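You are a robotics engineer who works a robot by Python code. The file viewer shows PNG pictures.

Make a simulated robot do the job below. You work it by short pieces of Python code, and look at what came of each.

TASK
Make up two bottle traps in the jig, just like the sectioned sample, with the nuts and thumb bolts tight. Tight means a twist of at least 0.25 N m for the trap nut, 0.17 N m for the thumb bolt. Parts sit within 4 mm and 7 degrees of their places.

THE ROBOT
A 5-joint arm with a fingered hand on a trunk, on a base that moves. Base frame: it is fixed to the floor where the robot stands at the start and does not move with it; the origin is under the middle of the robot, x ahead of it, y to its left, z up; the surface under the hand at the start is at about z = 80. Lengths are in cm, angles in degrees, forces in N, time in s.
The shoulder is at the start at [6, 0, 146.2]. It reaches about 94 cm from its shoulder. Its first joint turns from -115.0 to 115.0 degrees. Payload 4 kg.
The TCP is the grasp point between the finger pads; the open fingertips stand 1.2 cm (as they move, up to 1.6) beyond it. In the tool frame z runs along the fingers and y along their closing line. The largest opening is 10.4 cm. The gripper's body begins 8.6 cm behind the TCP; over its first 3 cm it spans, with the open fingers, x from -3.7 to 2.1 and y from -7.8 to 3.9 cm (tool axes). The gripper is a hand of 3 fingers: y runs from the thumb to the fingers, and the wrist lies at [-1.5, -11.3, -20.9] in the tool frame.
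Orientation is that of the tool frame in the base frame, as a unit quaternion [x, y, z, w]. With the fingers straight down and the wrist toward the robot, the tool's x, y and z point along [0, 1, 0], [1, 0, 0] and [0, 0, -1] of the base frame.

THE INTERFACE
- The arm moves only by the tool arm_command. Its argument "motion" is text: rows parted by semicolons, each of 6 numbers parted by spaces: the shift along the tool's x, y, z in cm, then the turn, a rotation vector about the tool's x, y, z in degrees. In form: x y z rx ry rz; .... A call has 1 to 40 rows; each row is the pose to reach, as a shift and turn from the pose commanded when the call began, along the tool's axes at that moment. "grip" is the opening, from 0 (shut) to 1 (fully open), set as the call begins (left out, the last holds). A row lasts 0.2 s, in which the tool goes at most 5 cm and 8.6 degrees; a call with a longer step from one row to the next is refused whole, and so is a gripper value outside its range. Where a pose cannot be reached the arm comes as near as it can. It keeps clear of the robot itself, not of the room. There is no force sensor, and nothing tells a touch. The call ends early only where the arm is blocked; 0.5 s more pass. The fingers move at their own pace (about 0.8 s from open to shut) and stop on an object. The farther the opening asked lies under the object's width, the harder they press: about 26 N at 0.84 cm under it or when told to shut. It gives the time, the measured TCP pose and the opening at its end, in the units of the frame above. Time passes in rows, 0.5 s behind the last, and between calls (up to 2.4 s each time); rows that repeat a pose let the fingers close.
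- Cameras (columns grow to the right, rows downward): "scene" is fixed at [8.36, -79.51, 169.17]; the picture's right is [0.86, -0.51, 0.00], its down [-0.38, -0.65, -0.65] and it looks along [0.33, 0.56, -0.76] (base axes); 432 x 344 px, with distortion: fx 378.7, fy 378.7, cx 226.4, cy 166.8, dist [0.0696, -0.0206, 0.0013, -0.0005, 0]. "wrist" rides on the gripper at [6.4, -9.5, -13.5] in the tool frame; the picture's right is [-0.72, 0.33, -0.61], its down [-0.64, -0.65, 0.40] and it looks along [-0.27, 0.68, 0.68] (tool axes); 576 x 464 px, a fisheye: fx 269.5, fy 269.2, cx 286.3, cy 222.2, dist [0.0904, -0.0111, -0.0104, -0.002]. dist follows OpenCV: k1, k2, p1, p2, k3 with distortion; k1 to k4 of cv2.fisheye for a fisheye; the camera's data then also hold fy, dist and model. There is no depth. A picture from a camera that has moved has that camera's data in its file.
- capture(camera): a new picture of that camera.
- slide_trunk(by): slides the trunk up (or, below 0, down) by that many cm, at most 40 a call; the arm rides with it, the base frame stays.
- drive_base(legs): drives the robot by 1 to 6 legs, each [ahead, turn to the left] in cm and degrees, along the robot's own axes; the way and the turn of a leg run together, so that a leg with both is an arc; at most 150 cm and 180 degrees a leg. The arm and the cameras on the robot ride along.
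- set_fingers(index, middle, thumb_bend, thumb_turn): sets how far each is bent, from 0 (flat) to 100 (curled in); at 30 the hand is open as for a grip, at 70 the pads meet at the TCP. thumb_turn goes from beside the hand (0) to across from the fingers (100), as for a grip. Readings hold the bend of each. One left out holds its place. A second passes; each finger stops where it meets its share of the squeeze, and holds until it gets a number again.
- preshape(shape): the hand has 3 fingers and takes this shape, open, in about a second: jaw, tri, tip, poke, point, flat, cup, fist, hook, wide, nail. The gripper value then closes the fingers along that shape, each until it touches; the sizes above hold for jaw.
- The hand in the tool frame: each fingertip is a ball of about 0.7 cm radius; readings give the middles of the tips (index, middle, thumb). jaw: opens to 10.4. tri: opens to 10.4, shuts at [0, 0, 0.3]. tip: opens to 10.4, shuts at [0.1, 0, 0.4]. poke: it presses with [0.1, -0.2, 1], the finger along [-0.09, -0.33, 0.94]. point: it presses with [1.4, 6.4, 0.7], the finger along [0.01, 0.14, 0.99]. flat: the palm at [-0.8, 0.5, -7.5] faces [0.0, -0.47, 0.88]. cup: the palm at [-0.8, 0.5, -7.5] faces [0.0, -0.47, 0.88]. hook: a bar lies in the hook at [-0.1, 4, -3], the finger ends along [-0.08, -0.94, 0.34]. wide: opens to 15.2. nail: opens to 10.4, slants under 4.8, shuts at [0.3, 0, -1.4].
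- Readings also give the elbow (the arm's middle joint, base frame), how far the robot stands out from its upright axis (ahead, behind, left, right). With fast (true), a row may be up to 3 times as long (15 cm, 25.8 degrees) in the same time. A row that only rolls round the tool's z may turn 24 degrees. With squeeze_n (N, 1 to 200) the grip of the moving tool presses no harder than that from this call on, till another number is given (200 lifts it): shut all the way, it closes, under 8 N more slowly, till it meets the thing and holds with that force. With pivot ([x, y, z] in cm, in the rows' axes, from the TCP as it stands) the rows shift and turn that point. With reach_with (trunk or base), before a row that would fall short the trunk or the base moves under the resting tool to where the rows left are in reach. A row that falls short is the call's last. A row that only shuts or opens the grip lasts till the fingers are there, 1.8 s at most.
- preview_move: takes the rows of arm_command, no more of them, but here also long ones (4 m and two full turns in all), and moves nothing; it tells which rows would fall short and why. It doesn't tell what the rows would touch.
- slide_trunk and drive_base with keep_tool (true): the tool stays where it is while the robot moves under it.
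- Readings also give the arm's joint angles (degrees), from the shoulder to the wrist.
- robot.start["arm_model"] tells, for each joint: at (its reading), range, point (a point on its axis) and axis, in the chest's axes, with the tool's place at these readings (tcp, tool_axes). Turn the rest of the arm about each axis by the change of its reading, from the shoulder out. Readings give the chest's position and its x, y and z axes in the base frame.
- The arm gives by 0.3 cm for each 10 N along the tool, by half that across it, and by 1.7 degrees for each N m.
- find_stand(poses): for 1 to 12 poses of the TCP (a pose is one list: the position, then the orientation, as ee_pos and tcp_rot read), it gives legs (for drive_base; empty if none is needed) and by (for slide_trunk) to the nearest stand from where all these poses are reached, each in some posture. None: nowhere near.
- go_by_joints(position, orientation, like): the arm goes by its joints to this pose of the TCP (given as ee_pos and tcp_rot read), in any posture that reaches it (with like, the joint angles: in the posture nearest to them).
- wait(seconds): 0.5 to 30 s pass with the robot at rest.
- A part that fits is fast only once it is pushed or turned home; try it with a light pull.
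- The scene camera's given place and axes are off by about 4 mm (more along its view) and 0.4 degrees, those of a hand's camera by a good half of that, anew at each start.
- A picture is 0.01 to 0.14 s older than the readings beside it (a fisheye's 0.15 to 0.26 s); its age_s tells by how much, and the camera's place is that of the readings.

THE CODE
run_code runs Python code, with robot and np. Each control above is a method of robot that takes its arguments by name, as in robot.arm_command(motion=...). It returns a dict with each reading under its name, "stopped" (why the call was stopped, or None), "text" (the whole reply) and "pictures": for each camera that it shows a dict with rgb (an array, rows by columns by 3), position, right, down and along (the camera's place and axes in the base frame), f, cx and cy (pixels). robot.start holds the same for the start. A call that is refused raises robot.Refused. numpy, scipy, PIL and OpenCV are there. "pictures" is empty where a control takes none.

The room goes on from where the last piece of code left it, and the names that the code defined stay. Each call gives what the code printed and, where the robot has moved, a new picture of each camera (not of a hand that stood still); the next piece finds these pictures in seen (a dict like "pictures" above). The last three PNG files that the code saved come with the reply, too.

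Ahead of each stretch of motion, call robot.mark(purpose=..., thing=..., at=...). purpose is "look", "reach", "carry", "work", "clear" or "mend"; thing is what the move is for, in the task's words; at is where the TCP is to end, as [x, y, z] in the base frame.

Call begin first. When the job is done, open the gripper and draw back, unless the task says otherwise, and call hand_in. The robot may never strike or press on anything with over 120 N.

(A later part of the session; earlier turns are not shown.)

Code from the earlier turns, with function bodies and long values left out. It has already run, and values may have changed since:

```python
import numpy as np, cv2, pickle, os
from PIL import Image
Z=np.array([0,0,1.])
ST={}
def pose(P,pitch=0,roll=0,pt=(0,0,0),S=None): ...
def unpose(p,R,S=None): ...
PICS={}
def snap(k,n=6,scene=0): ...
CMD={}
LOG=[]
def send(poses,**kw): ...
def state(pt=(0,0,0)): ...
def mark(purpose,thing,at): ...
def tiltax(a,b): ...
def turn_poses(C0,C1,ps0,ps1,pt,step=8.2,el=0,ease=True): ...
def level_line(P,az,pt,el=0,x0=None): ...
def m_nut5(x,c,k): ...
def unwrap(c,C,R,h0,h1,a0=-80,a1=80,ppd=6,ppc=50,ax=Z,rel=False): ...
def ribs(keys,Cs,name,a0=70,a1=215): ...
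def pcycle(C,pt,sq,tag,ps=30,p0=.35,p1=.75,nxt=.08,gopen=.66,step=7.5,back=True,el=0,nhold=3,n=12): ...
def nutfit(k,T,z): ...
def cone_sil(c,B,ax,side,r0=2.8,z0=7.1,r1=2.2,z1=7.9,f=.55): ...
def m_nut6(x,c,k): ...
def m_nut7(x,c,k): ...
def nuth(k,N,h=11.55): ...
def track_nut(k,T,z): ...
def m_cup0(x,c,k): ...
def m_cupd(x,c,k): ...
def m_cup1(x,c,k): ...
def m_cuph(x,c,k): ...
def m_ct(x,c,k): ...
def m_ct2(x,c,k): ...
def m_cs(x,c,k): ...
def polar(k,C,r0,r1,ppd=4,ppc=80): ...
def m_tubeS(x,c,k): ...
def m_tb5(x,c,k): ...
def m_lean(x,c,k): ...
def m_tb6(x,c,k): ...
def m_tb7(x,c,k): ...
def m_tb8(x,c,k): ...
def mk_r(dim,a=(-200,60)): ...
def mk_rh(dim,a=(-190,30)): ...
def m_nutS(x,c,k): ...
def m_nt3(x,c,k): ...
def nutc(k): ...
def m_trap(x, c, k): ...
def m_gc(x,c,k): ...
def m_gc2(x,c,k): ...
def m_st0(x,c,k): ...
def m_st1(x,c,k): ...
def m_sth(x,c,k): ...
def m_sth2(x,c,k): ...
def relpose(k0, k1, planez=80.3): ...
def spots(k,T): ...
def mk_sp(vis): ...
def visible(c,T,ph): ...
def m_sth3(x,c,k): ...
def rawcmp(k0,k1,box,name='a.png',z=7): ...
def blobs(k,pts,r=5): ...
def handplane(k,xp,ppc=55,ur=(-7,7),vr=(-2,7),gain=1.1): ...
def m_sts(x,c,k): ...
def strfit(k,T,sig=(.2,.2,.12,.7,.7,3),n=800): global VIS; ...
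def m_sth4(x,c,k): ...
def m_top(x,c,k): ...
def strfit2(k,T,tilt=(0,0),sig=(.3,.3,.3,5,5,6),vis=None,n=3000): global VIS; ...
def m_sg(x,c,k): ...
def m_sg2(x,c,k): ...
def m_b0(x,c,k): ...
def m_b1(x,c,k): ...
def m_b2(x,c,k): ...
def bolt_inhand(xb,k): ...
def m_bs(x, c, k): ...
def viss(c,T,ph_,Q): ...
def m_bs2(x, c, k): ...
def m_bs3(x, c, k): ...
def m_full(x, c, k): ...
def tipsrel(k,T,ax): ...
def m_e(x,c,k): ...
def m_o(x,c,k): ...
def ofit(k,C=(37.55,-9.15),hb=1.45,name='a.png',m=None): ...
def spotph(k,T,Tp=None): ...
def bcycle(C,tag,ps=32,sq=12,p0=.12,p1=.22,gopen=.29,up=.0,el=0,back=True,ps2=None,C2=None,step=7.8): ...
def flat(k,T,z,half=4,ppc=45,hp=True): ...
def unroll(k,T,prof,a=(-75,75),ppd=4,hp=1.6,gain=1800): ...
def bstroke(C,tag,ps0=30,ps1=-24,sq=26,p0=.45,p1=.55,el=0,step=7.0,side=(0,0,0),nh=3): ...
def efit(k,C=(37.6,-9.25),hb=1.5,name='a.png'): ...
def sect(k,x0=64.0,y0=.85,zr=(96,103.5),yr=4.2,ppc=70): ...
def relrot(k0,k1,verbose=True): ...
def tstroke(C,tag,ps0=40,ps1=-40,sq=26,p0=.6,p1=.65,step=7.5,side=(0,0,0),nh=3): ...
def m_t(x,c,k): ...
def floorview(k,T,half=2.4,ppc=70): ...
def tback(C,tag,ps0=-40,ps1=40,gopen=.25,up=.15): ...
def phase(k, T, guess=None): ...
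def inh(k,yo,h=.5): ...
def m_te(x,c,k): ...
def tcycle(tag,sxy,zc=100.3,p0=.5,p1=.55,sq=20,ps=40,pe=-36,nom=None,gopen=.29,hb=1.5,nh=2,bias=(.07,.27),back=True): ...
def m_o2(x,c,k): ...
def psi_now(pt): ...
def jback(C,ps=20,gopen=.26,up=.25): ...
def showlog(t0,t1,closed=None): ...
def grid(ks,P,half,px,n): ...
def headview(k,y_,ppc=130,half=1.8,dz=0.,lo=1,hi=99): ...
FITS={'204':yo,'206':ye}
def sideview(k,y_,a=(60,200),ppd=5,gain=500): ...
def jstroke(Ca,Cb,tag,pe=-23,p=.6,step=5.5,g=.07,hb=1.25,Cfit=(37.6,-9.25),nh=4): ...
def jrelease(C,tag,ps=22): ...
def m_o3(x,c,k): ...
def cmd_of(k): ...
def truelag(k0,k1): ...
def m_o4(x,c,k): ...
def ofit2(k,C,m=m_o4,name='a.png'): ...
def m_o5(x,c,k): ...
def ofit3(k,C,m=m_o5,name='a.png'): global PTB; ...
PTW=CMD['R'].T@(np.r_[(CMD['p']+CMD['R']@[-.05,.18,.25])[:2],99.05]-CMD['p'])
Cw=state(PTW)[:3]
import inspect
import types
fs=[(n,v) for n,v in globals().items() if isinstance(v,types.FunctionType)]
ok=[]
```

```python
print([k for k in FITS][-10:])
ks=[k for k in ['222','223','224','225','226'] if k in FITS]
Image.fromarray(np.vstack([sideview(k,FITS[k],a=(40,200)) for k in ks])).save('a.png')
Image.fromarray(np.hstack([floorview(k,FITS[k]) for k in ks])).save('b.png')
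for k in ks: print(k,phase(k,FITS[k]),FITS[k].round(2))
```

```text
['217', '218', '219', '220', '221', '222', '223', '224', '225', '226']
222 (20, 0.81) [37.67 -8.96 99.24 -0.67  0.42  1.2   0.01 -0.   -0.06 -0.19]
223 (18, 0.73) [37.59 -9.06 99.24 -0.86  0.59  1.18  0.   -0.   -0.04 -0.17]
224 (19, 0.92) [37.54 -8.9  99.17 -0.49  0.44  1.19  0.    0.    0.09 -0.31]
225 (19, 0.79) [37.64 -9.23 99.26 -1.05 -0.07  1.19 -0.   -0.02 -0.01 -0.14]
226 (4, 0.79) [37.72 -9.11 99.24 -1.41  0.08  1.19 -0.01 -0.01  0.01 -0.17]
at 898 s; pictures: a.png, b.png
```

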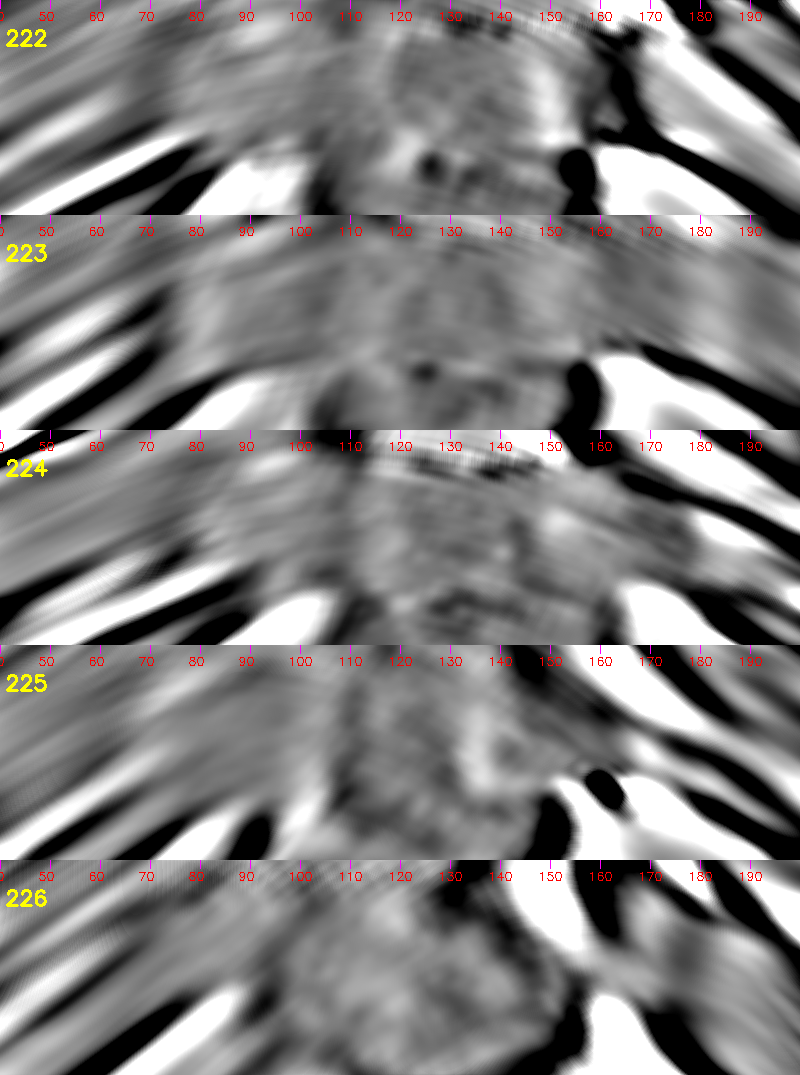

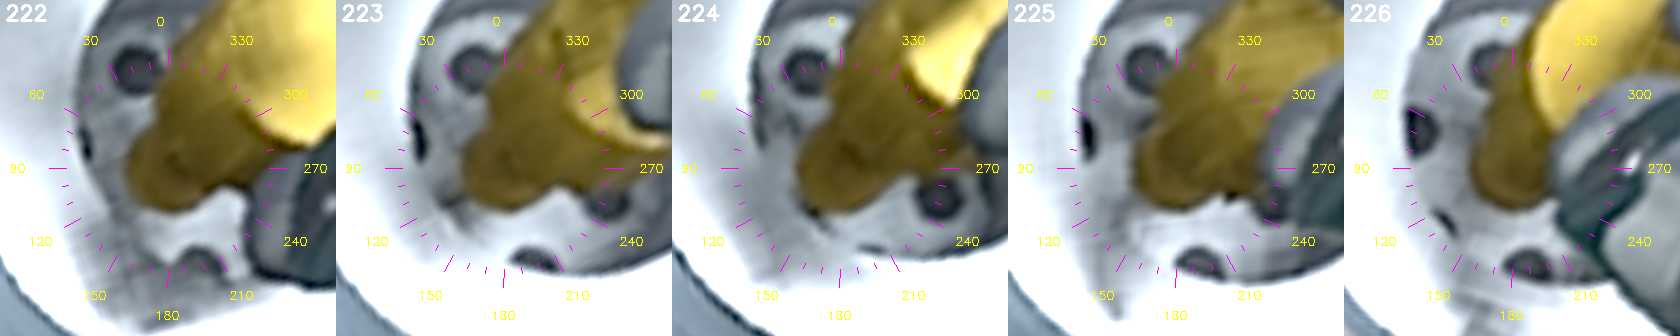

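```python
showlog(700,900,closed=2.6)
```

```text
702 w1.8 z 100.08 roll   48 dq [ 0.1  0.  -0.3  0.4 -0.1] rz -0.01 off [ 0.18 -0.02 -0.01] x [ 0.38 -0.77  0.44] y [ 1.51 -0.19 -1.71]
704 w2.5 z 100.68 roll  -45 dq [ 0.   0.4 -0.6  0.2 -0. ] rz 0.06 off [ 0.23 -0.05 -0.02] x [ 0.06 -0.84  0.16] y [ 1.73 -0.38 -1.85]
709 w1.9 z 100.07 roll   48 dq [ 0.1 -0.2 -0.1  0.4 -0.3] rz 0.23 off [0.07 0.01 0.13] x [ 0.13 -0.92  0.11] y [ 1.63 -0.18 -1.67]
715 w2.2 z 100.08 roll   48 dq [-0.1 -0.1 -0.2  0.6 -0.1] rz 0.23 off [ 0.02  0.09 -0.03] x [ 0.03 -0.8   0.22] y [ 1.44 -0.28 -1.71]
722 w1.9 z 100.08 roll   47 dq [ 0.1 -0.3 -0.1  0.6 -0.3] rz 0.19 off [ 0.01 -0.02  0.03] x [-0.05 -0.92  0.39] y [ 1.64 -0.28 -1.69]
728 w1.9 z 100.04 roll   48 dq [ 0.1 -0.1 -0.2  0.3  0.2] rz -0.01 off [ 0.2  -0.02  0.06] x [-0.06 -0.93  0.28] y [ 1.51 -0.21 -1.57]
735 w1.7 z 100.02 roll   48 dq [-0.1 -0.1 -0.2  0.  -0. ] rz 0.24 off [0.07 0.06 0.21] x [-0.08 -0.82  0.33] y [ 1.45 -0.19 -1.67]
742 w1.0 z 100.00 roll   48 dq [ 0.  -0.3  0.2 -0.  -0.2] rz 0.19 off [-0.06 -0.01  0.18] x [ 0.21 -0.85 -0.42] y [ 1.14 -0.49  0.17]
749 w2.0 z 99.98 roll   48 dq [-0.  -0.3 -0.1  0.6 -0.3] rz 0.37 off [ 0.17 -0.08  0.06] x [ 0.12 -0.7   0.11] y [ 1.49 -0.18 -1.68]
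755 w1.7 z 99.96 roll   48 dq [ 0.1 -0.1 -0.1  0.2 -0.4] rz 0.44 off [-0.    0.01  0.03] x [ 0.14 -0.72  0.23] y [ 1.51 -0.12 -1.7 ]
762 w0.5 z 100.04 roll   43 dq [ 0.   0.  -0.3  0.6  0.1] rz 0.09 off [ 0.05 -0.09 -0.16] x [ 0.34 -0.93  0.08] y [ 0.36 -0.51 -0.82]
770 w1.9 z 100.02 roll   43 dq [ 0.  -0.1 -0.2  0.3 -0.2] rz 0.11 off [ 0.1  -0.08  0.12] x [-0.01 -0.81 -0.01] y [ 1.52 -0.28 -1.69]
776 w2.0 z 100.01 roll   43 dq [ 0.1 -0.1 -0.2  0.4 -0.1] rz 0.14 off [0.05 0.01 0.12] x [-0.05 -0.87  0.09] y [ 1.43 -0.29 -1.71]
782 w2.1 z 99.99 roll   43 dq [ 0.  -0.2 -0.   0.4 -0.3] rz 0.31 off [-0.    0.08  0.04] x [ 0.22 -0.76  0.09] y [ 1.5  -0.22 -1.69]
789 w2.2 z 100.04 roll   43 dq [ 0.  -0.2 -0.1  0.5 -0.1] rz 0.24 off [0.04 0.01 0.1 ] x [-0.01 -0.81  0.09] y [ 1.64 -0.19 -1.61]
796 w1.9 z 100.02 roll   43 dq [ 0.  -0.4 -0.1  0.8 -0.2] rz 0.13 off [0.09 0.07 0.05] x [ 0.   -0.81 -0.13] y [ 1.38 -0.31 -1.84]
802 w2.0 z 100.01 roll   43 dq [ 0.  -0.1 -0.1  0.2 -0.2] rz 0.29 off [0.07 0.06 0.07] x [ 0.18 -0.75  0.08] y [ 1.5  -0.12 -1.75]
808 w2.0 z 99.99 roll   42 dq [ 0.  -0.2 -0.1  0.5 -0.2] rz 0.27 off [ 0.01 -0.02  0.16] x [ 0.   -0.96 -0.13] y [ 1.56 -0.27 -1.66]
814 w2.1 z 99.99 roll   43 dq [ 0.  -0.2 -0.1  0.6 -0.2] rz 0.15 off [ 0.1  -0.08  0.  ] x [ 0.02 -0.84  0.  ] y [ 1.54 -0.18 -1.68]
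821 w2.3 z 99.99 roll   43 dq [-0.1 -0.3 -0.1  0.6  0. ] rz 0.01 off [0.03 0.07 0.03] x [ 0.01 -0.84 -0.14] y [ 1.54 -0.21 -1.58]
834 w1.7 z 99.97 roll   13 dq [ 0.3 -0.5  0.1  0.4 -0.4] rz 0.14 off [ 0.06 -0.2   0.24] x [ 0.68 -1.18 -0.05] y [ 1.41  1.17 -1.7 ]
839 w1.7 z 100.00 roll   22 dq [ 0.4 -0.3  0.   0.2 -1.1] rz 0.65 off [ 0.04 -0.4   0.07] x [ 0.83 -1.08  0.15] y [ 1.47  1.19 -1.81]
845 w1.9 z 99.89 roll   26 dq [ 0.4 -0.4 -0.   0.3 -0.9] rz 0.40 off [-0.06 -0.28  0.17] x [ 0.58 -1.09  0.05] y [ 1.5   1.29 -1.08]
846 w2.1 z 100.81 roll   26 dq [ 0.1  0.3 -0.6  0.6 -0.1] rz 0.10 off [ 0.16 -0.05 -0.28] x [ 0.64 -1.13  0.1 ] y [ 1.84  1.51 -1.34]
850 w2.3 z 99.97 roll  -11 dq [-0.1 -0.4 -0.   0.6  0.1] rz 0.00 off [0.15 0.2  0.13] x [ 0.67 -1.04 -0.3 ] y [ 1.74  1.6  -1.49]
852 w2.3 z 99.99 roll    2 dq [-0.  -0.3 -0.1  0.4 -0.3] rz 0.27 off [ 0.16 -0.01  0.22] x [ 0.55 -1.08  0.14] y [ 1.64  1.51 -1.5 ]
853 w2.3 z 100.06 roll   26 dq [ 0.3 -0.3 -0.1  0.5 -1. ] rz 0.44 off [ 0.08 -0.24  0.14] x [ 0.55 -1.06  0.07] y [ 1.64  1.58 -1.5 ]
854 w2.5 z 100.83 roll   26 dq [ 0.1  0.2 -0.6  0.8 -0.3] rz 0.14 off [ 0.22 -0.07 -0.24] x [ 0.5  -1.17  0.11] y [ 1.83  1.71 -1.67]
860 w1.9 z 100.06 roll   26 dq [ 0.4 -0.3 -0.1 -0.1 -1. ] rz 0.31 off [ 0.11 -0.24  0.13] x [ 0.57 -1.22  0.13] y [ 1.25  1.39 -1.72]
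861 w2.1 z 100.83 roll   26 dq [ 0.1  0.3 -0.5  0.1 -0. ] rz -0.12 off [ 0.1  -0.05 -0.15] x [ 0.61 -1.08  0.01] y [ 1.41  1.75 -1.96]
867 w2.0 z 100.06 roll   26 dq [ 0.4 -0.5  0.   0.6 -1.2] rz 0.47 off [-0.05 -0.31  0.12] x [ 0.69 -1.13  0.04] y [ 1.83  1.33 -1.45]
868 w2.3 z 100.83 roll   26 dq [ 0.1 -0.  -0.3  0.7 -0.3] rz 0.21 off [ 0.1  -0.   -0.23] x [ 0.71 -1.13 -0.17] y [ 1.99  1.33 -1.67]
873 w1.8 z 100.84 roll  -19 dq [ 0.1 -0.5 -0.1  0.7 -0.1] rz 0.02 off [ 0.    0.04 -0.  ] x [ 0.56 -1.09  0.05] y [ 1.54  1.61 -1.78]
875 w1.5 z 100.04 roll  -19 dq [ 0.2 -2.   1.1  0.8 -0.1] rz -0.08 off [0.12 0.07 1.01] x [ 0.65 -1.2  -0.03] y [ 1.11  1.46 -1.13]
876 w1.4 z 101.61 roll  -14 dq [ 0.1  0.1 -0.5  0.6  0.1] rz -0.09 off [ 0.11  0.   -0.19] x [ 0.5  -1.2  -0.01] y [ 1.07  1.46 -1.16]
879 w1.5 z 99.95 roll  -14 dq [ 0.3 -2.1  1.1  0.8 -0.1] rz -0.21 off [ 0.1  -0.1   1.21] x [ 0.55 -1.2  -0.09] y [ 1.14  1.46 -1.13]
881 w1.4 z 102.30 roll  -14 dq [ 0.1 -0.3 -0.1  0.7  0.2] rz -0.16 off [ 0.22 -0.1  -0.  ] x [ 0.54 -1.1   0.  ] y [ 1.    1.51 -1.07]
884 w1.0 z 101.92 roll  -23 dq [ 0.1  0.  -0.2  0.3 -0.1] rz -0.03 off [ 0.01  0.08 -0.18] x [ 0.13 -0.89  0.07] y [ 0.66 -0.35 -1.02]
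885 w1.2 z 101.52 roll  -23 dq [ 0.2 -0.2 -0.1  0.4 -0.1] rz -0.14 off [-0.02 -0.01  0.1 ] x [ 0.01 -0.88 -0.11] y [ 1.45 -0.42 -1.4 ]
888 w1.8 z 99.55 roll   -7 dq [ 0.1 -0.9  0.2  0.5 -0.2] rz 0.15 off [ 0.13 -0.06  0.4 ] x [-0.04 -0.95 -0.54] y [ 1.2  -0.22 -1.8 ]
890 w2.5 z 101.79 roll  -12 dq [ 0.  -0.1 -0.3  0.6  0.4] rz -0.19 off [ 0.2   0.1  -0.13] x [ 0.04 -0.95 -0.12] y [ 1.78 -0.37 -1.86]
891 w1.0 z 101.79 roll  -12 dq [ 0.  -0.  -0.3  0.6  0.4] rz -0.36 off [ 0.2   0.1  -0.15] x [ 0.1  -0.89 -0.02] y [ 1.14 -0.23 -1.16]
894 w1.2 z 99.39 roll  -12 dq [ 0.  -2.8  2.2 -0.1  0.1] rz -0.01 off [0.07 0.02 1.76] x [-0.05 -0.89 -0.21] y [ 1.24 -0.28 -0.74]
896 w1.3 z 99.40 roll    9 dq [ 0.  -3.3  2.3  0.5 -0.4] rz 0.32 off [ 0.13 -0.01  1.84] x [ 0.07 -0.77 -0.27] y [ 1.38 -0.21 -0.84]
898 w1.3 z 99.39 roll   32 dq [ 0.  -2.6  2.5 -0.4 -0.2] rz 0.23 off [-0.19  0.06  1.92] x [ 0.13 -0.77 -0.34] y [ 1.44 -0.21 -0.71]
at 898 s; pictures: none, as the robot has not moved
```

```python
mark('work','thumb bolt',[37.55,-9.15,101.5])
v=state(PTW)[3:]
U=np.array([37.50,-9.16,101.5])
P=[pose(np.r_[Cw[:2]*(1-f)+U[:2]*f,Cw[2]+(101.4-Cw[2])*f],*v,PTW) for f in (.25,.55,.85,1.0)]
P+=turn_poses(U,[37.54,-9.18,101.5],-28,10,PTW,step=8,el=-3)
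r=send(P+[P[-1]])
snap('227',12,scene=12)
y227=ofit3('227',[37.6,-9.15])
ks=['223','227']
Image.fromarray(np.vstack([sideview(k,FITS[k],a=(40,200)) for k in ks])).save('b.png')
```

```text
t 900.8 stop=None p [ 37.42  -9.13 101.65] off [ 0.06 -0.06 -0.19] rot [-0.18  0.28  0.13] w 0.69 bend [65.0, 93.0, 68.0, 100.0] tips [[0.15, 1.2, 0.37], [-0.91, -0.37, -4.84], [-0.02, -1.3, 0.3]]
fit [37.615, -9.06, 99.229, -0.699, 0.574, 1.205, -0.01, -0.039, 0.012, -0.195] sd [0.02, 0.02, 0.04, 0.26, 0.31, 0.03, 0.03, 0.02, 0.04, 0.06] med px [[0.63, 0.19, 0.46, 0.2, 0.36], [0.25, 0.12, 0.16, 0.22]]
  index height 2.08 radius 1.06
  middle height 7.32 radius 0.82
  thumb height 2.08 radius 1.45
== 227 (6, 0.61) pt - axis [-0.17 -0.15] scene [37.63 -9.25]
at 901 s; pictures: scene, wrist, a.png, b.png
```

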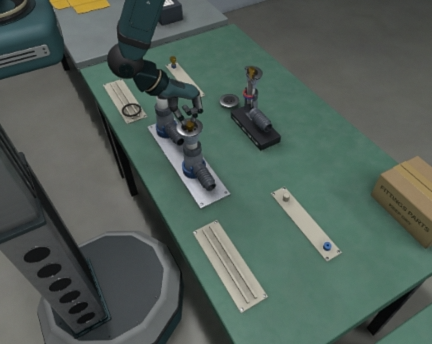

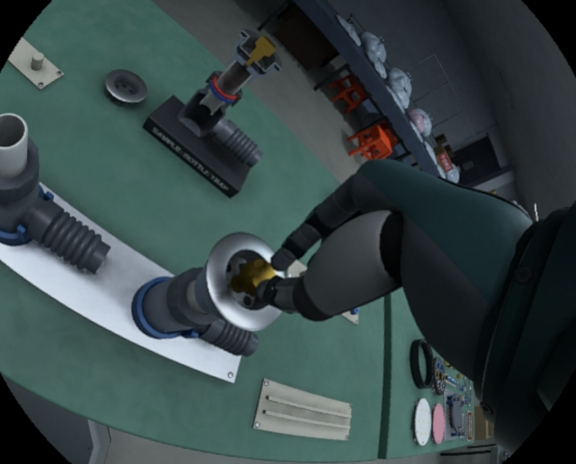

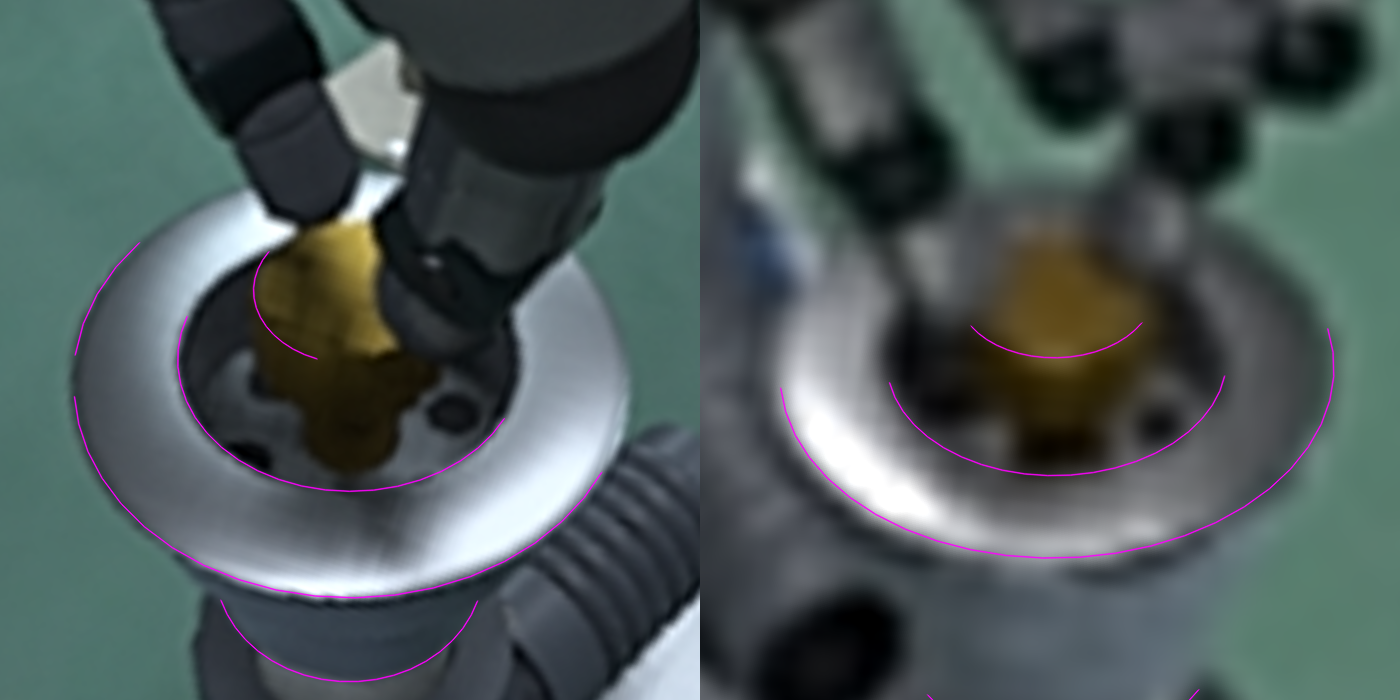

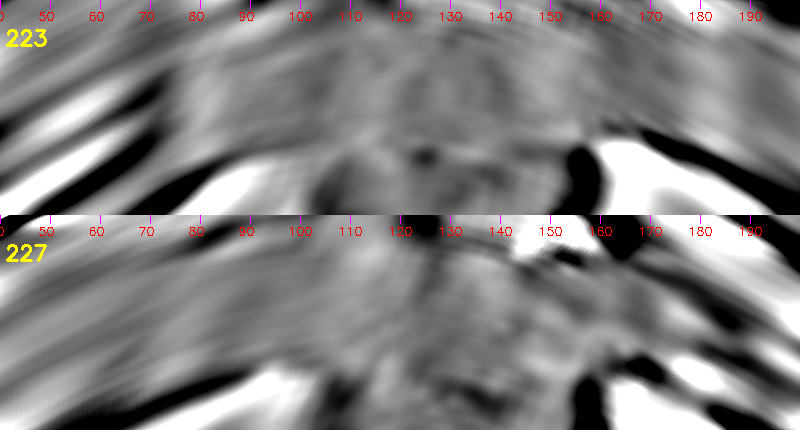

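```python
for k in ['222','223','224','225','226','227']:
    st=PICS[k]['st']; y_=FITS[k]; Tp=y_[:3]+tiltax(y_[3],y_[4])*y_[5]
    yv=st['R'][:,1].copy(); yv[2]=0; yv/=np.linalg.norm(yv); xv=np.cross(yv,-Z)
    out=[]
    for i in (0,2):
        d=st['p']+st['R']@np.array(st['fingertips'][i])-Tp; out.append(np.round([d@xv,d@yv,d[2]],2))
    print(k,st['t'],out,'p',st['p'],'axis',y_[:2].round(2))
for c_,s_ in LOG[-6:]: print(round(s_['t']),(c_['p']+c_['R']@PTW).round(2),s_['bend'])
Image.fromarray(grid(['223','224','225','226','227'],[37.6,-9.1,100.4],2.8,500,3)).save('a.png')
```

```text
222 887.9 [array([-0.22,  1.34, -0.85]), array([-0.71, -1.66, -0.71])] p [37.76 -9.13 99.95] axis [37.67 -8.96]
223 891.3 [array([0.21, 1.28, 0.75]), array([ 0.11, -1.02,  0.94])] p [ 37.74  -8.9  101.64] axis [37.59 -9.06]
224 893.8 [array([-0.27,  1.19,  0.54]), array([-0.39, -0.81,  0.69])] p [ 37.43  -9.05 101.15] axis [37.54 -8.9 ]
225 895.9 [array([0.18, 1.24, 0.53]), array([-0.19, -0.99,  0.59])] p [ 37.5   -9.1  101.24] axis [37.64 -9.23]
226 898.2 [array([-0.08,  1.04,  0.66]), array([-0.65, -1.11,  0.68])] p [ 37.15  -9.05 101.31] axis [37.72 -9.11]
227 900.8 [array([-0.01,  1.05,  0.89]), array([-0.17, -1.45,  0.86])] p [ 37.42  -9.13 101.65] axis [37.61 -9.06]
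890 [ 37.7   -9.11 101.44] [61.0, 96.0, 60.0, 100.0]
891 [ 37.7   -9.11 101.44] [67.0, 93.0, 67.0, 100.0]
894 [37.54 -9.18 99.05] [65.0, 99.0, 67.0, 100.0]
896 [37.54 -9.18 99.05] [65.0, 100.0, 66.0, 100.0]
898 [37.54 -9.18 99.05] [63.0, 100.0, 65.0, 100.0]
901 [ 37.54  -9.18 101.5 ] [65.0, 93.0, 68.0, 100.0]
at 901 s; pictures: a.png
```

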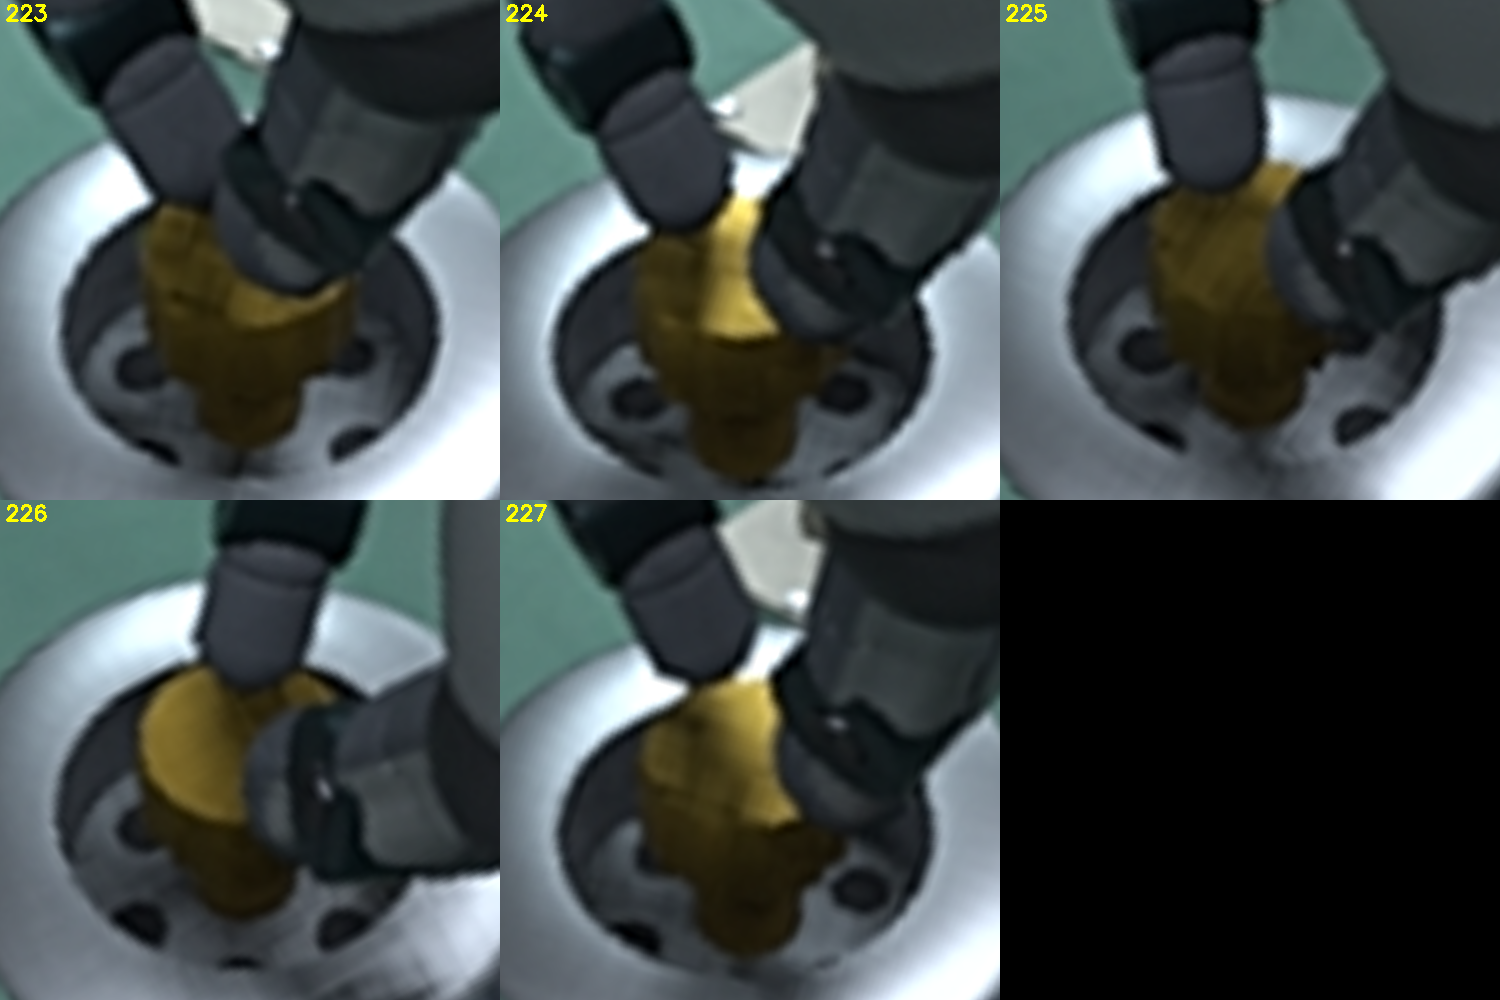

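```python
Cw=np.array([37.60,-9.15,98.85]); mark('work','thumb bolt',Cw)
v=state(PTW)[3:]
H=np.array([37.76,-9.09,101.5])
P=[pose(H,*v,PTW)]*2+[pose(np.r_[H[:2]+(Cw[:2]-H[:2])*f,z],*v,PTW) for f,z in ((0,101.1),(.1,100.6),(.35,100.1),(.6,99.6),(.85,99.15),(1,98.85))]
r=send(P)
snap('228',10,scene=12)
y228=ofit3('228',[37.6,-9.1])
def tipsh(k):
    st=PICS[k]['st']; y_=FITS[k]; Tp=y_[:3]+tiltax(y_[3],y_[4])*y_[5]
    yv=st['R'][:,1].copy(); yv[2]=0; yv/=np.linalg.norm(yv); xv=np.cross(yv,-Z)
    print(k,[np.round([d@xv,d@yv,d[2]],2) for d in [st['p']+st['R']@np.array(st['fingertips'][i])-Tp for i in (0,2)]])
tipsh('228')
```

```text
t 903.5 stop=stopped in row 8: the arm was blocked; the commanded pose is now the measured one p [ 37.61  -9.11 101.46] off [ 0.19 -0.07  2.27] rot [-0.12 -0.25 -0.08] w 0.68 bend [65.0, 93.0, 67.0, 100.0] tips [[0.11, 1.15, 0.46], [-0.87, -0.39, -4.72], [0.08, -1.36, 0.35]]
  NOTE ['stopped in row 8: the arm was blocked; the commanded pose is now the measured one']
fit [37.635, -9.056, 99.24, -0.457, 0.278, 1.193, -0.002, -0.019, -0.006, -0.22] sd [0.02, 0.02, 0.04, 0.27, 0.29, 0.04, 0.03, 0.02, 0.04, 0.06] med px [[0.46, 0.69, 0.32, 0.23, 0.29], [0.5, 0.11, 0.09, 0.19]]
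  index height 1.81 radius 1.17
  middle height 6.99 radius 0.71
  thumb height 1.80 radius 1.34
== 228 (5, 0.55) pt - axis [ 0.   -0.13] scene [37.63 -9.28]
228 [array([-0.01,  1.17,  0.62]), array([-0.03, -1.34,  0.59])]
at 904 s; pictures: scene, wrist, a.png
```

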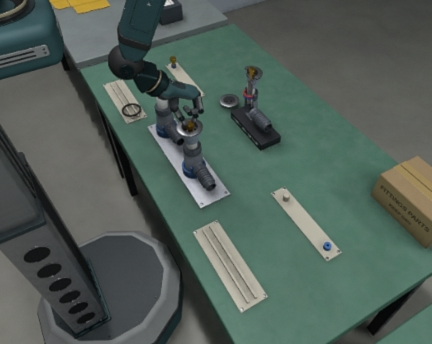

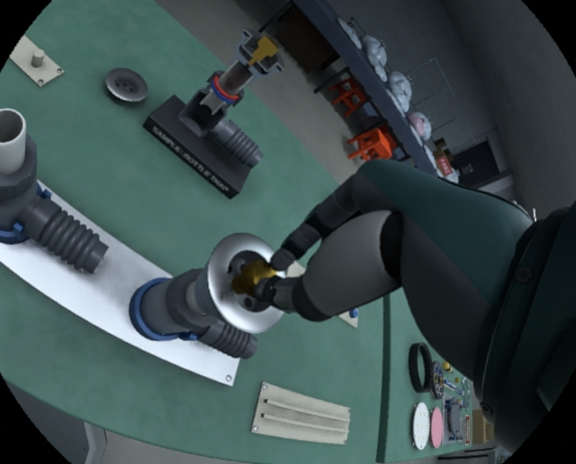

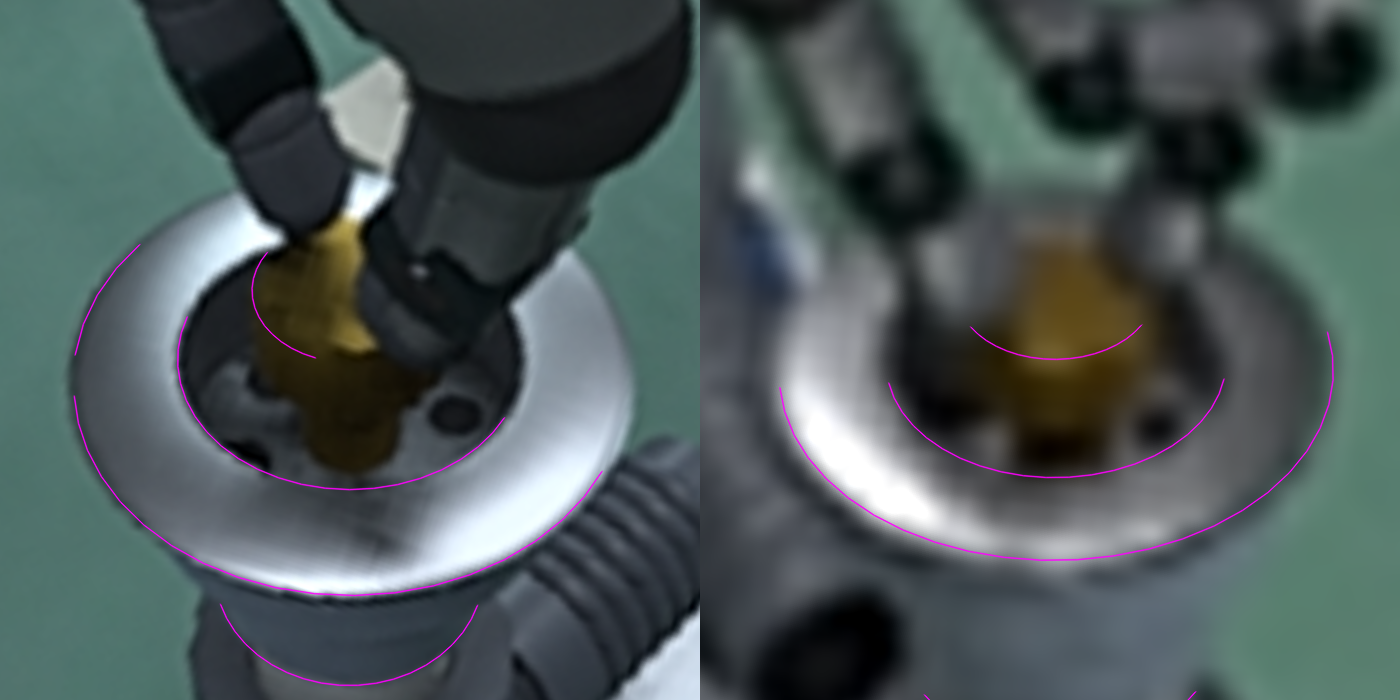

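```python
CMD['p'],CMD['R']=ST['p'].copy(),ST['R'].copy()
S0=state(PTW); print(S0,psi_now(PTW))
Cw=np.array([37.60,-9.14,99.12]); mark('work','thumb bolt',Cw)
v=level_line(Cw,unpose(*pose(Cw,0,0,PTW))[0]+10,PTW,-3)
P=[pose(np.r_[S0[:2]+(Cw[:2]-S0[:2])*f,z],*v,PTW) for f,z in ((.1,100.7),(.35,100.15),(.6,99.65),(.85,99.3),(1,99.12))]
r=send(P+turn_poses(Cw,Cw+[.06,0,0],10,-16,PTW,step=3.5,el=-3))
snap('229',10,scene=12)
y229=ofit3('229',[37.6,-9.1]); tipsh('229')
Image.fromarray(np.hstack([floorview(k,FITS[k]) for k in ['226','228','229']])).save('b.png')
```

```text
[ 37.79  -9.22 101.12  -3.82 -10.94] 9.821812838032516
t 907.0 stop=None p [ 37.61  -8.93 101.45] off [0.13 0.13 1.98] rot [-0.15 -0.65  0.24] w 1.06 bend [69.0, 93.0, 65.0, 100.0] tips [[0.11, 0.82, 0.44], [-0.87, -0.39, -4.72], [0.21, -1.32, 0.22]]
fit [38.027, -8.569, 99.295, -0.036, 0.143, 1.219, -0.003, -0.023, -0.085, -0.01] sd [0.02, 0.02, 0.04, 0.36, 0.38, 0.04, 0.02, 0.03, 0.04, 0.06] med px [[1.03, 0.21, 0.36, 0.16, 0.75], [0.15, 0.35, 0.43, 0.12]]
  index height 1.80 radius 0.78
  middle height 6.55 radius 2.51
  thumb height 1.90 radius 1.47
== 229 (57, 1.09) pt - axis [-0.36 -0.35] scene [37.94 -8.58]
229 [array([-0.34,  0.71,  0.58]), array([-0.28, -1.45,  0.68])]
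at 907 s; pictures: scene, wrist, a.png, b.png
```

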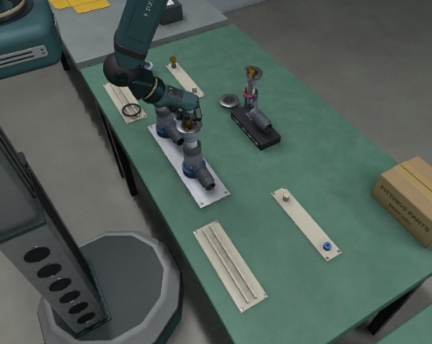

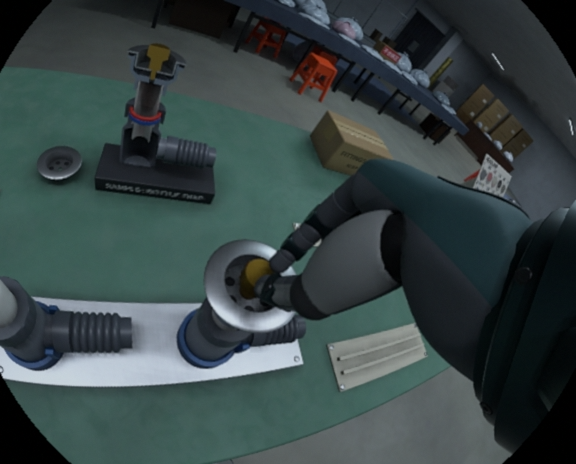

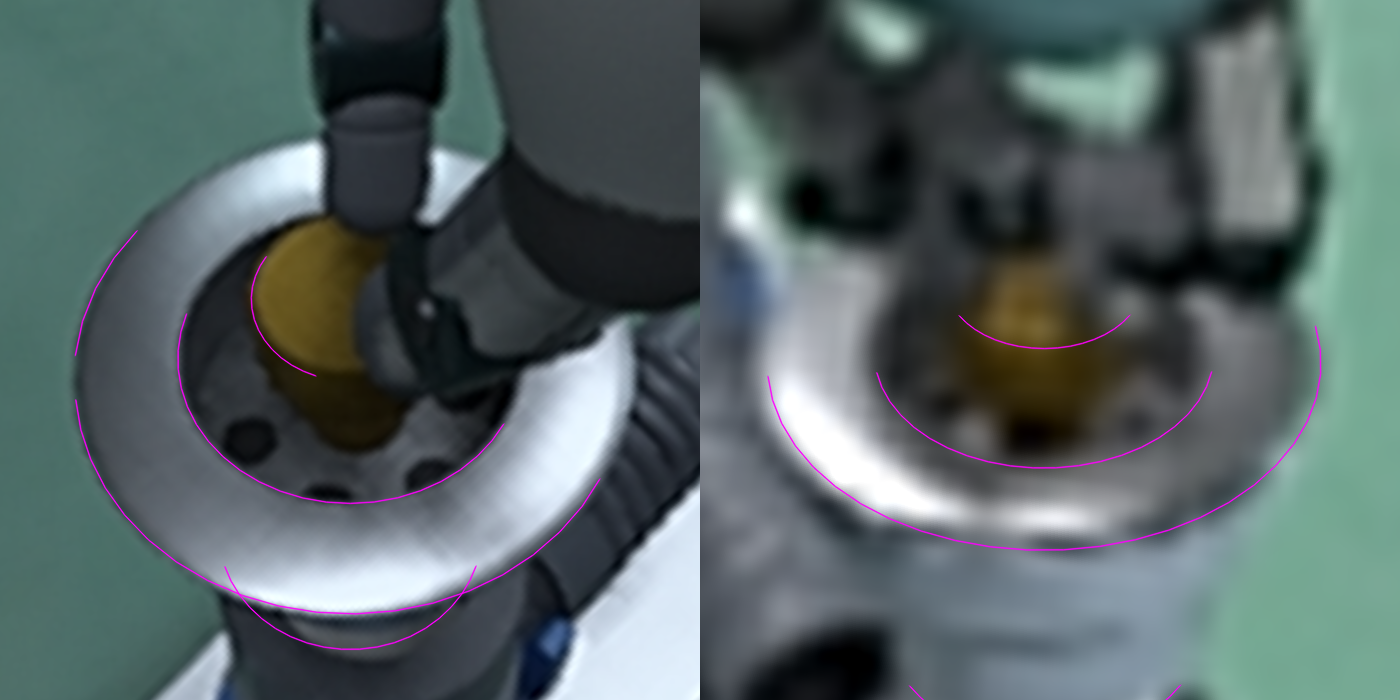

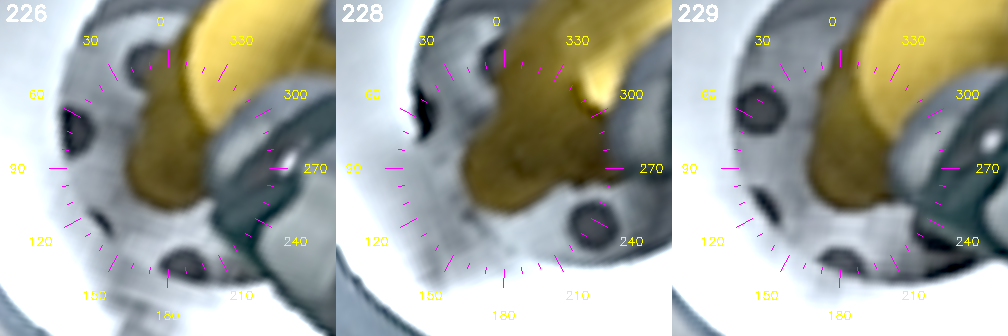

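```python
mark('clear','thumb bolt',[37.3,-9.6,103.5])
S0=state(PTW); v=S0[3:]
E=np.array([37.36,-9.60])
P=[pose(np.r_[S0[:2]+(E-S0[:2])*f,z],*v,PTW) for f,z in ((.15,99.5),(.45,99.9),(.75,100.25),(1,100.5),(1,100.8),(1,101.3),(1,102.2),(1,103.0),(1,103.3))]
r=send(P+[P[-1]])
snap('230',12,scene=12)
y230=ofit3('230',[37.65,-9.1]); tipsh('230')
Image.fromarray(np.vstack([sideview(k,FITS[k],a=(40,200)) for k in ['223','230']])).save('b.png')
```

```text
t 910.0 stop=None p [ 37.38  -9.66 103.67] off [ 0.2  -0.14  0.02] rot [-0.23 -0.07 -0.2 ] w 0.91 bend [65.0, 93.0, 66.0, 100.0] tips [[0.13, 1.19, 0.4], [-0.87, -0.39, -4.72], [0.04, -1.22, 0.3]]
fit [37.567, -9.106, 99.24, -1.335, -0.114, 1.195, -0.016, -0.031, 0.054, -0.161] sd [0.02, 0.02, 0.04, 0.34, 0.31, 0.04, 0.02, 0.03, 0.04, 0.06] med px [[0.73, 0.24, 0.34, 0.22, 0.53], [0.24, 0.08, 0.08, 0.12]]
  index height 4.11 radius 1.48
  middle height 8.89 radius 2.25
  thumb height 4.10 radius 1.04
== 230 (55, 1.11) pt - axis [-0.13 -0.54] scene [37.62 -9.27]
230 [array([-0.33,  1.4 ,  2.94]), array([-0.44, -1.01,  2.88])]
at 910 s; pictures: scene, wrist, a.png, b.png
```

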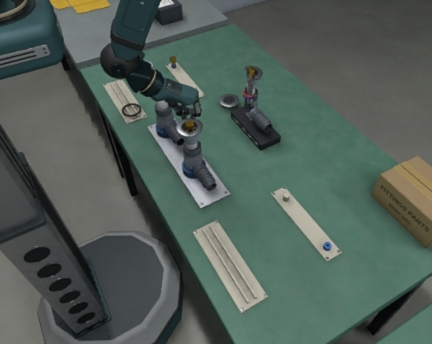

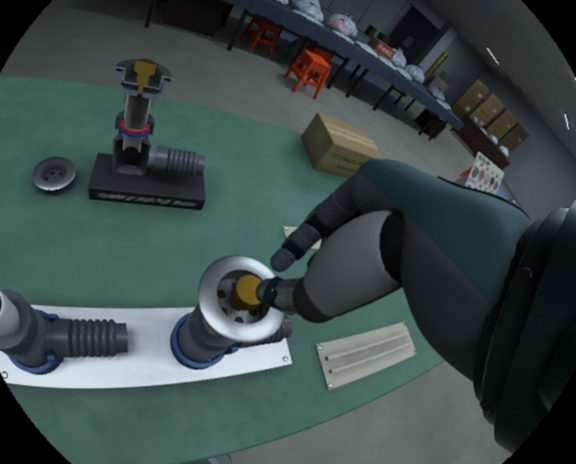

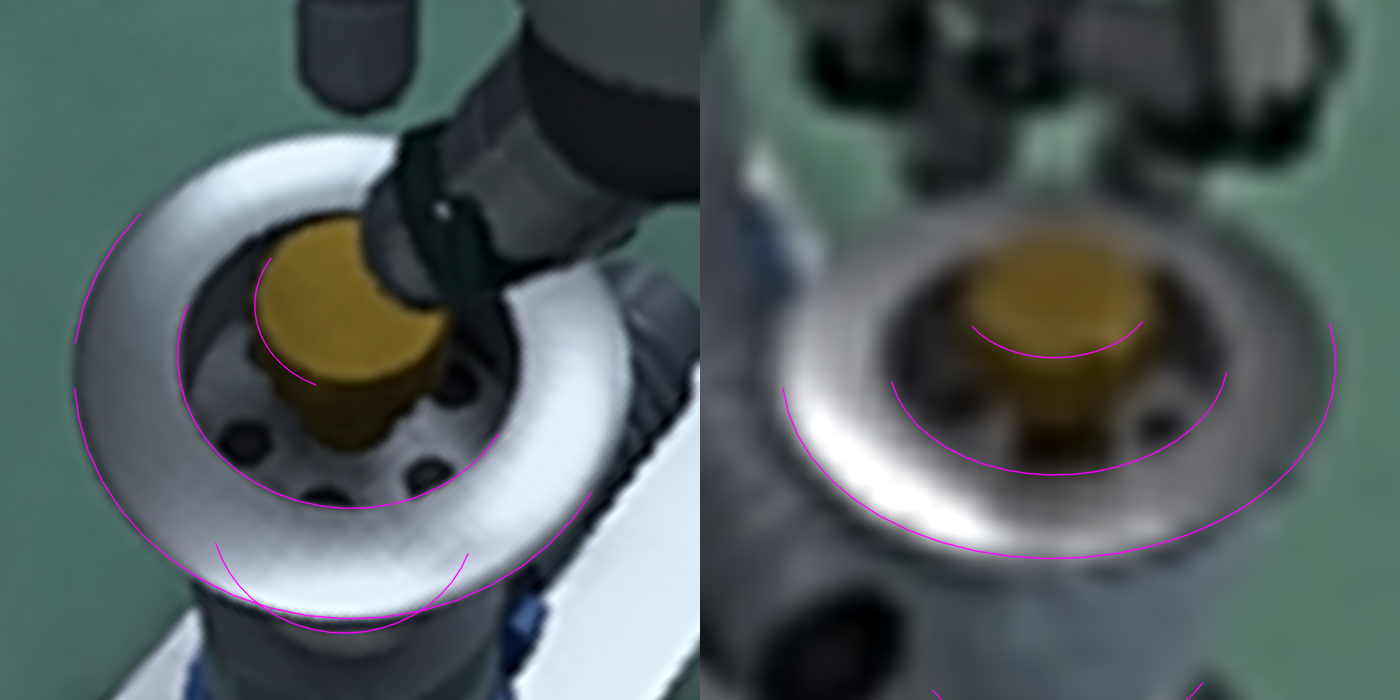

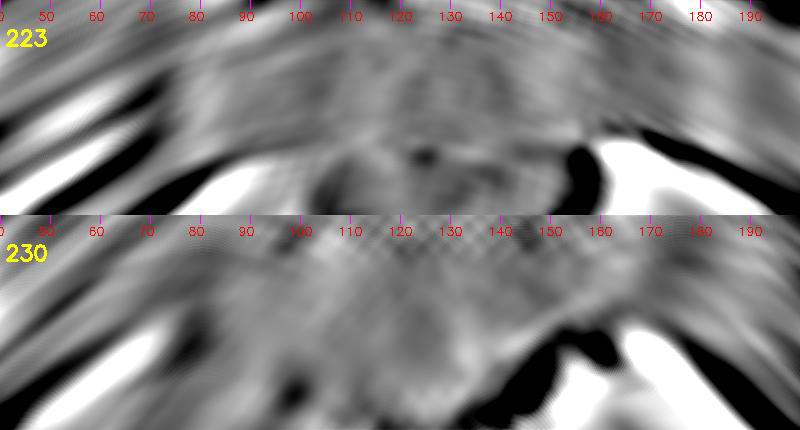

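```python
print([(k,round(PICS[k]['st']['t'])) for k in PICS if not k.startswith('s') and 'st' in PICS[k]])
```

```text
[('0', 0), ('1', 2), ('2', 6), ('3', 9), ('4', 11), ('5', 15), ('6', 18), ('7', 20), ('8', 23), ('9', 24), ('10', 31), ('11', 34), ('12', 37), ('13', 38), ('14', 40), ('15', 45), ('16', 50), ('17', 53), ('18', 54), ('19', 56), ('20', 58), ('21', 64), ('22', 69), ('23', 71), ('24', 74), ('25', 76), ('26', 78), ('27', 79), ('28', 82), ('29', 85), ('30', 88), ('31', 95), ('32', 97), ('33', 98), ('34', 102), ('35', 103), ('36', 110), ('37', 112), ('38', 116), ('39', 118), ('40', 125), ('41', 130), ('42', 134), ('43', 135), ('44', 138), ('45', 139), ('46', 141), ('47', 144), ('48e', 149), ('48', 152), ('49e', 156), ('49', 159), ('50e', 165), ('50', 168), ('51e', 172), ('51', 175), ('52e', 179), ('52', 182), ('53e', 186), ('53', 189), ('54e', 194), ('54', 197), ('55e', 201), ('55', 204), ('56e', 208), ('56', 211), ('57e', 215), ('57', 218), ('58e', 222), ('58', 225), ('59e', 229), ('59', 232), ('60e', 236), ('60', 239), ('61e', 244), ('61', 246), ('62e', 250), ('62', 253), ('63e', 258), ('63', 260), ('64e', 265), ('64', 268), ('65e', 272), ('65', 275), ('66e', 279), ('66', 282), ('67e', 286), ('68', 293), ('69', 297), ('70', 302), ('71', 304), ('72', 306), ('73', 307), ('74', 308), ('75', 310), ('76', 311), ('77', 313), ('78', 316), ('79', 319), ('80', 321), ('81', 323), ('82', 328), ('83', 330), ('84', 332), ('85', 338), ('86', 342), ('87', 345), ('88', 347), ('89', 348), ('90', 351), ('91', 353), ('92', 361), ('93', 364), ('94', 367), ('95', 369), ('96', 372), ('97', 375), ('98', 378), ('99', 382), ('100', 384), ('101', 388), ('102', 392), ('103', 395), ('104', 398), ('105', 400), ('106', 402), ('107', 404), ('108e', 406), ('108', 409), ('109e', 413), ('109',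 416), ('110e', 420), ('110', 423), ('111e', 428), ('111', 431), ('112e', 435), ('112', 438), ('113e', 442), ('113', 446), ('114e', 450), ('114', 454), ('115e', 458), ('115', 461), ('116e', 465), ('116', 468), ('117e', 473), ('117', 476), ('118e', 481), ('118', 484), ('119e', 488), ('119', 492), ('120e', 496), ('120', 499), ('121e', 503), ('121', 506), ('122e', 511), ('122', 514), ('123e', 518), ('123', 521), ('124e', 526), ('124', 529), ('125e', 533), ('126', 535), ('127', 538), ('128', 540), ('129', 545), ('130', 548), ('131', 553), ('132', 557), ('133', 560), ('134', 562), ('135', 566), ('136', 569), ('137', 574), ('138', 577), ('139', 578), ('140', 580), ('141', 582), ('142', 586), ('143', 589), ('144', 591), ('145', 594), ('146', 594), ('147', 598), ('148', 600), ('149', 603), ('150', 607), ('151', 611), ('152', 613), ('152b', 613), ('153', 614), ('154', 615), ('155', 617), ('156', 617), ('157', 619), ('158', 620), ('159', 625), ('160', 627), ('161', 628), ('162', 630), ('163', 636), ('164', 637), ('165', 638), ('166', 640), ('167', 644), ('168', 646), ('169', 648), ('170', 649), ('171', 651), ('172', 654), ('173', 656), ('174', 659), ('175', 662), ('176e', 666), ('176', 668), ('177e', 672), ('177', 674), ('178e', 678), ('178', 680), ('179', 684), ('180', 688), ('181', 691), ('182', 694), ('183', 696), ('184', 698), ('185e', 702), ('185', 704), ('186e', 709), ('186', 711), ('187e', 715), ('187', 717), ('188e', 722), ('188', 724), ('189e', 728), ('189', 731), ('190e', 735), ('190', 738), ('191e', 742), ('191', 745), ('192e', 749), ('192', 751), ('193e', 755), ('193', 758), ('194e', 762), ('194', 765), ('195e', 770), ('195', 772), ('196e', 776), ('196', 778), ('197e', 782), ('197', 785), ('198e', 789), ('198', 792), ('199e', 796), ('199', 798), ('200e', 802), ('200',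 804), ('201e', 808), ('201', 811), ('202e', 814), ('202', 817), ('203e', 821), ('203', 824), ('204', 830), ('205', 834), ('206', 839), ('207', 841), ('208', 845), ('209', 848), ('210', 850), ('211', 852), ('212', 856), ('213e', 860), ('213', 864), ('214e', 867), ('214', 870), ('215', 870), ('216', 873), ('217', 875), ('218', 876), ('219', 879), ('220', 884), ('221', 885), ('222', 888), ('223', 891), ('224', 894), ('225', 896), ('226', 898), ('227', 901), ('228', 904), ('229', 907), ('230', 910)]
at 910 s; pictures: none, as the robot has not moved
```

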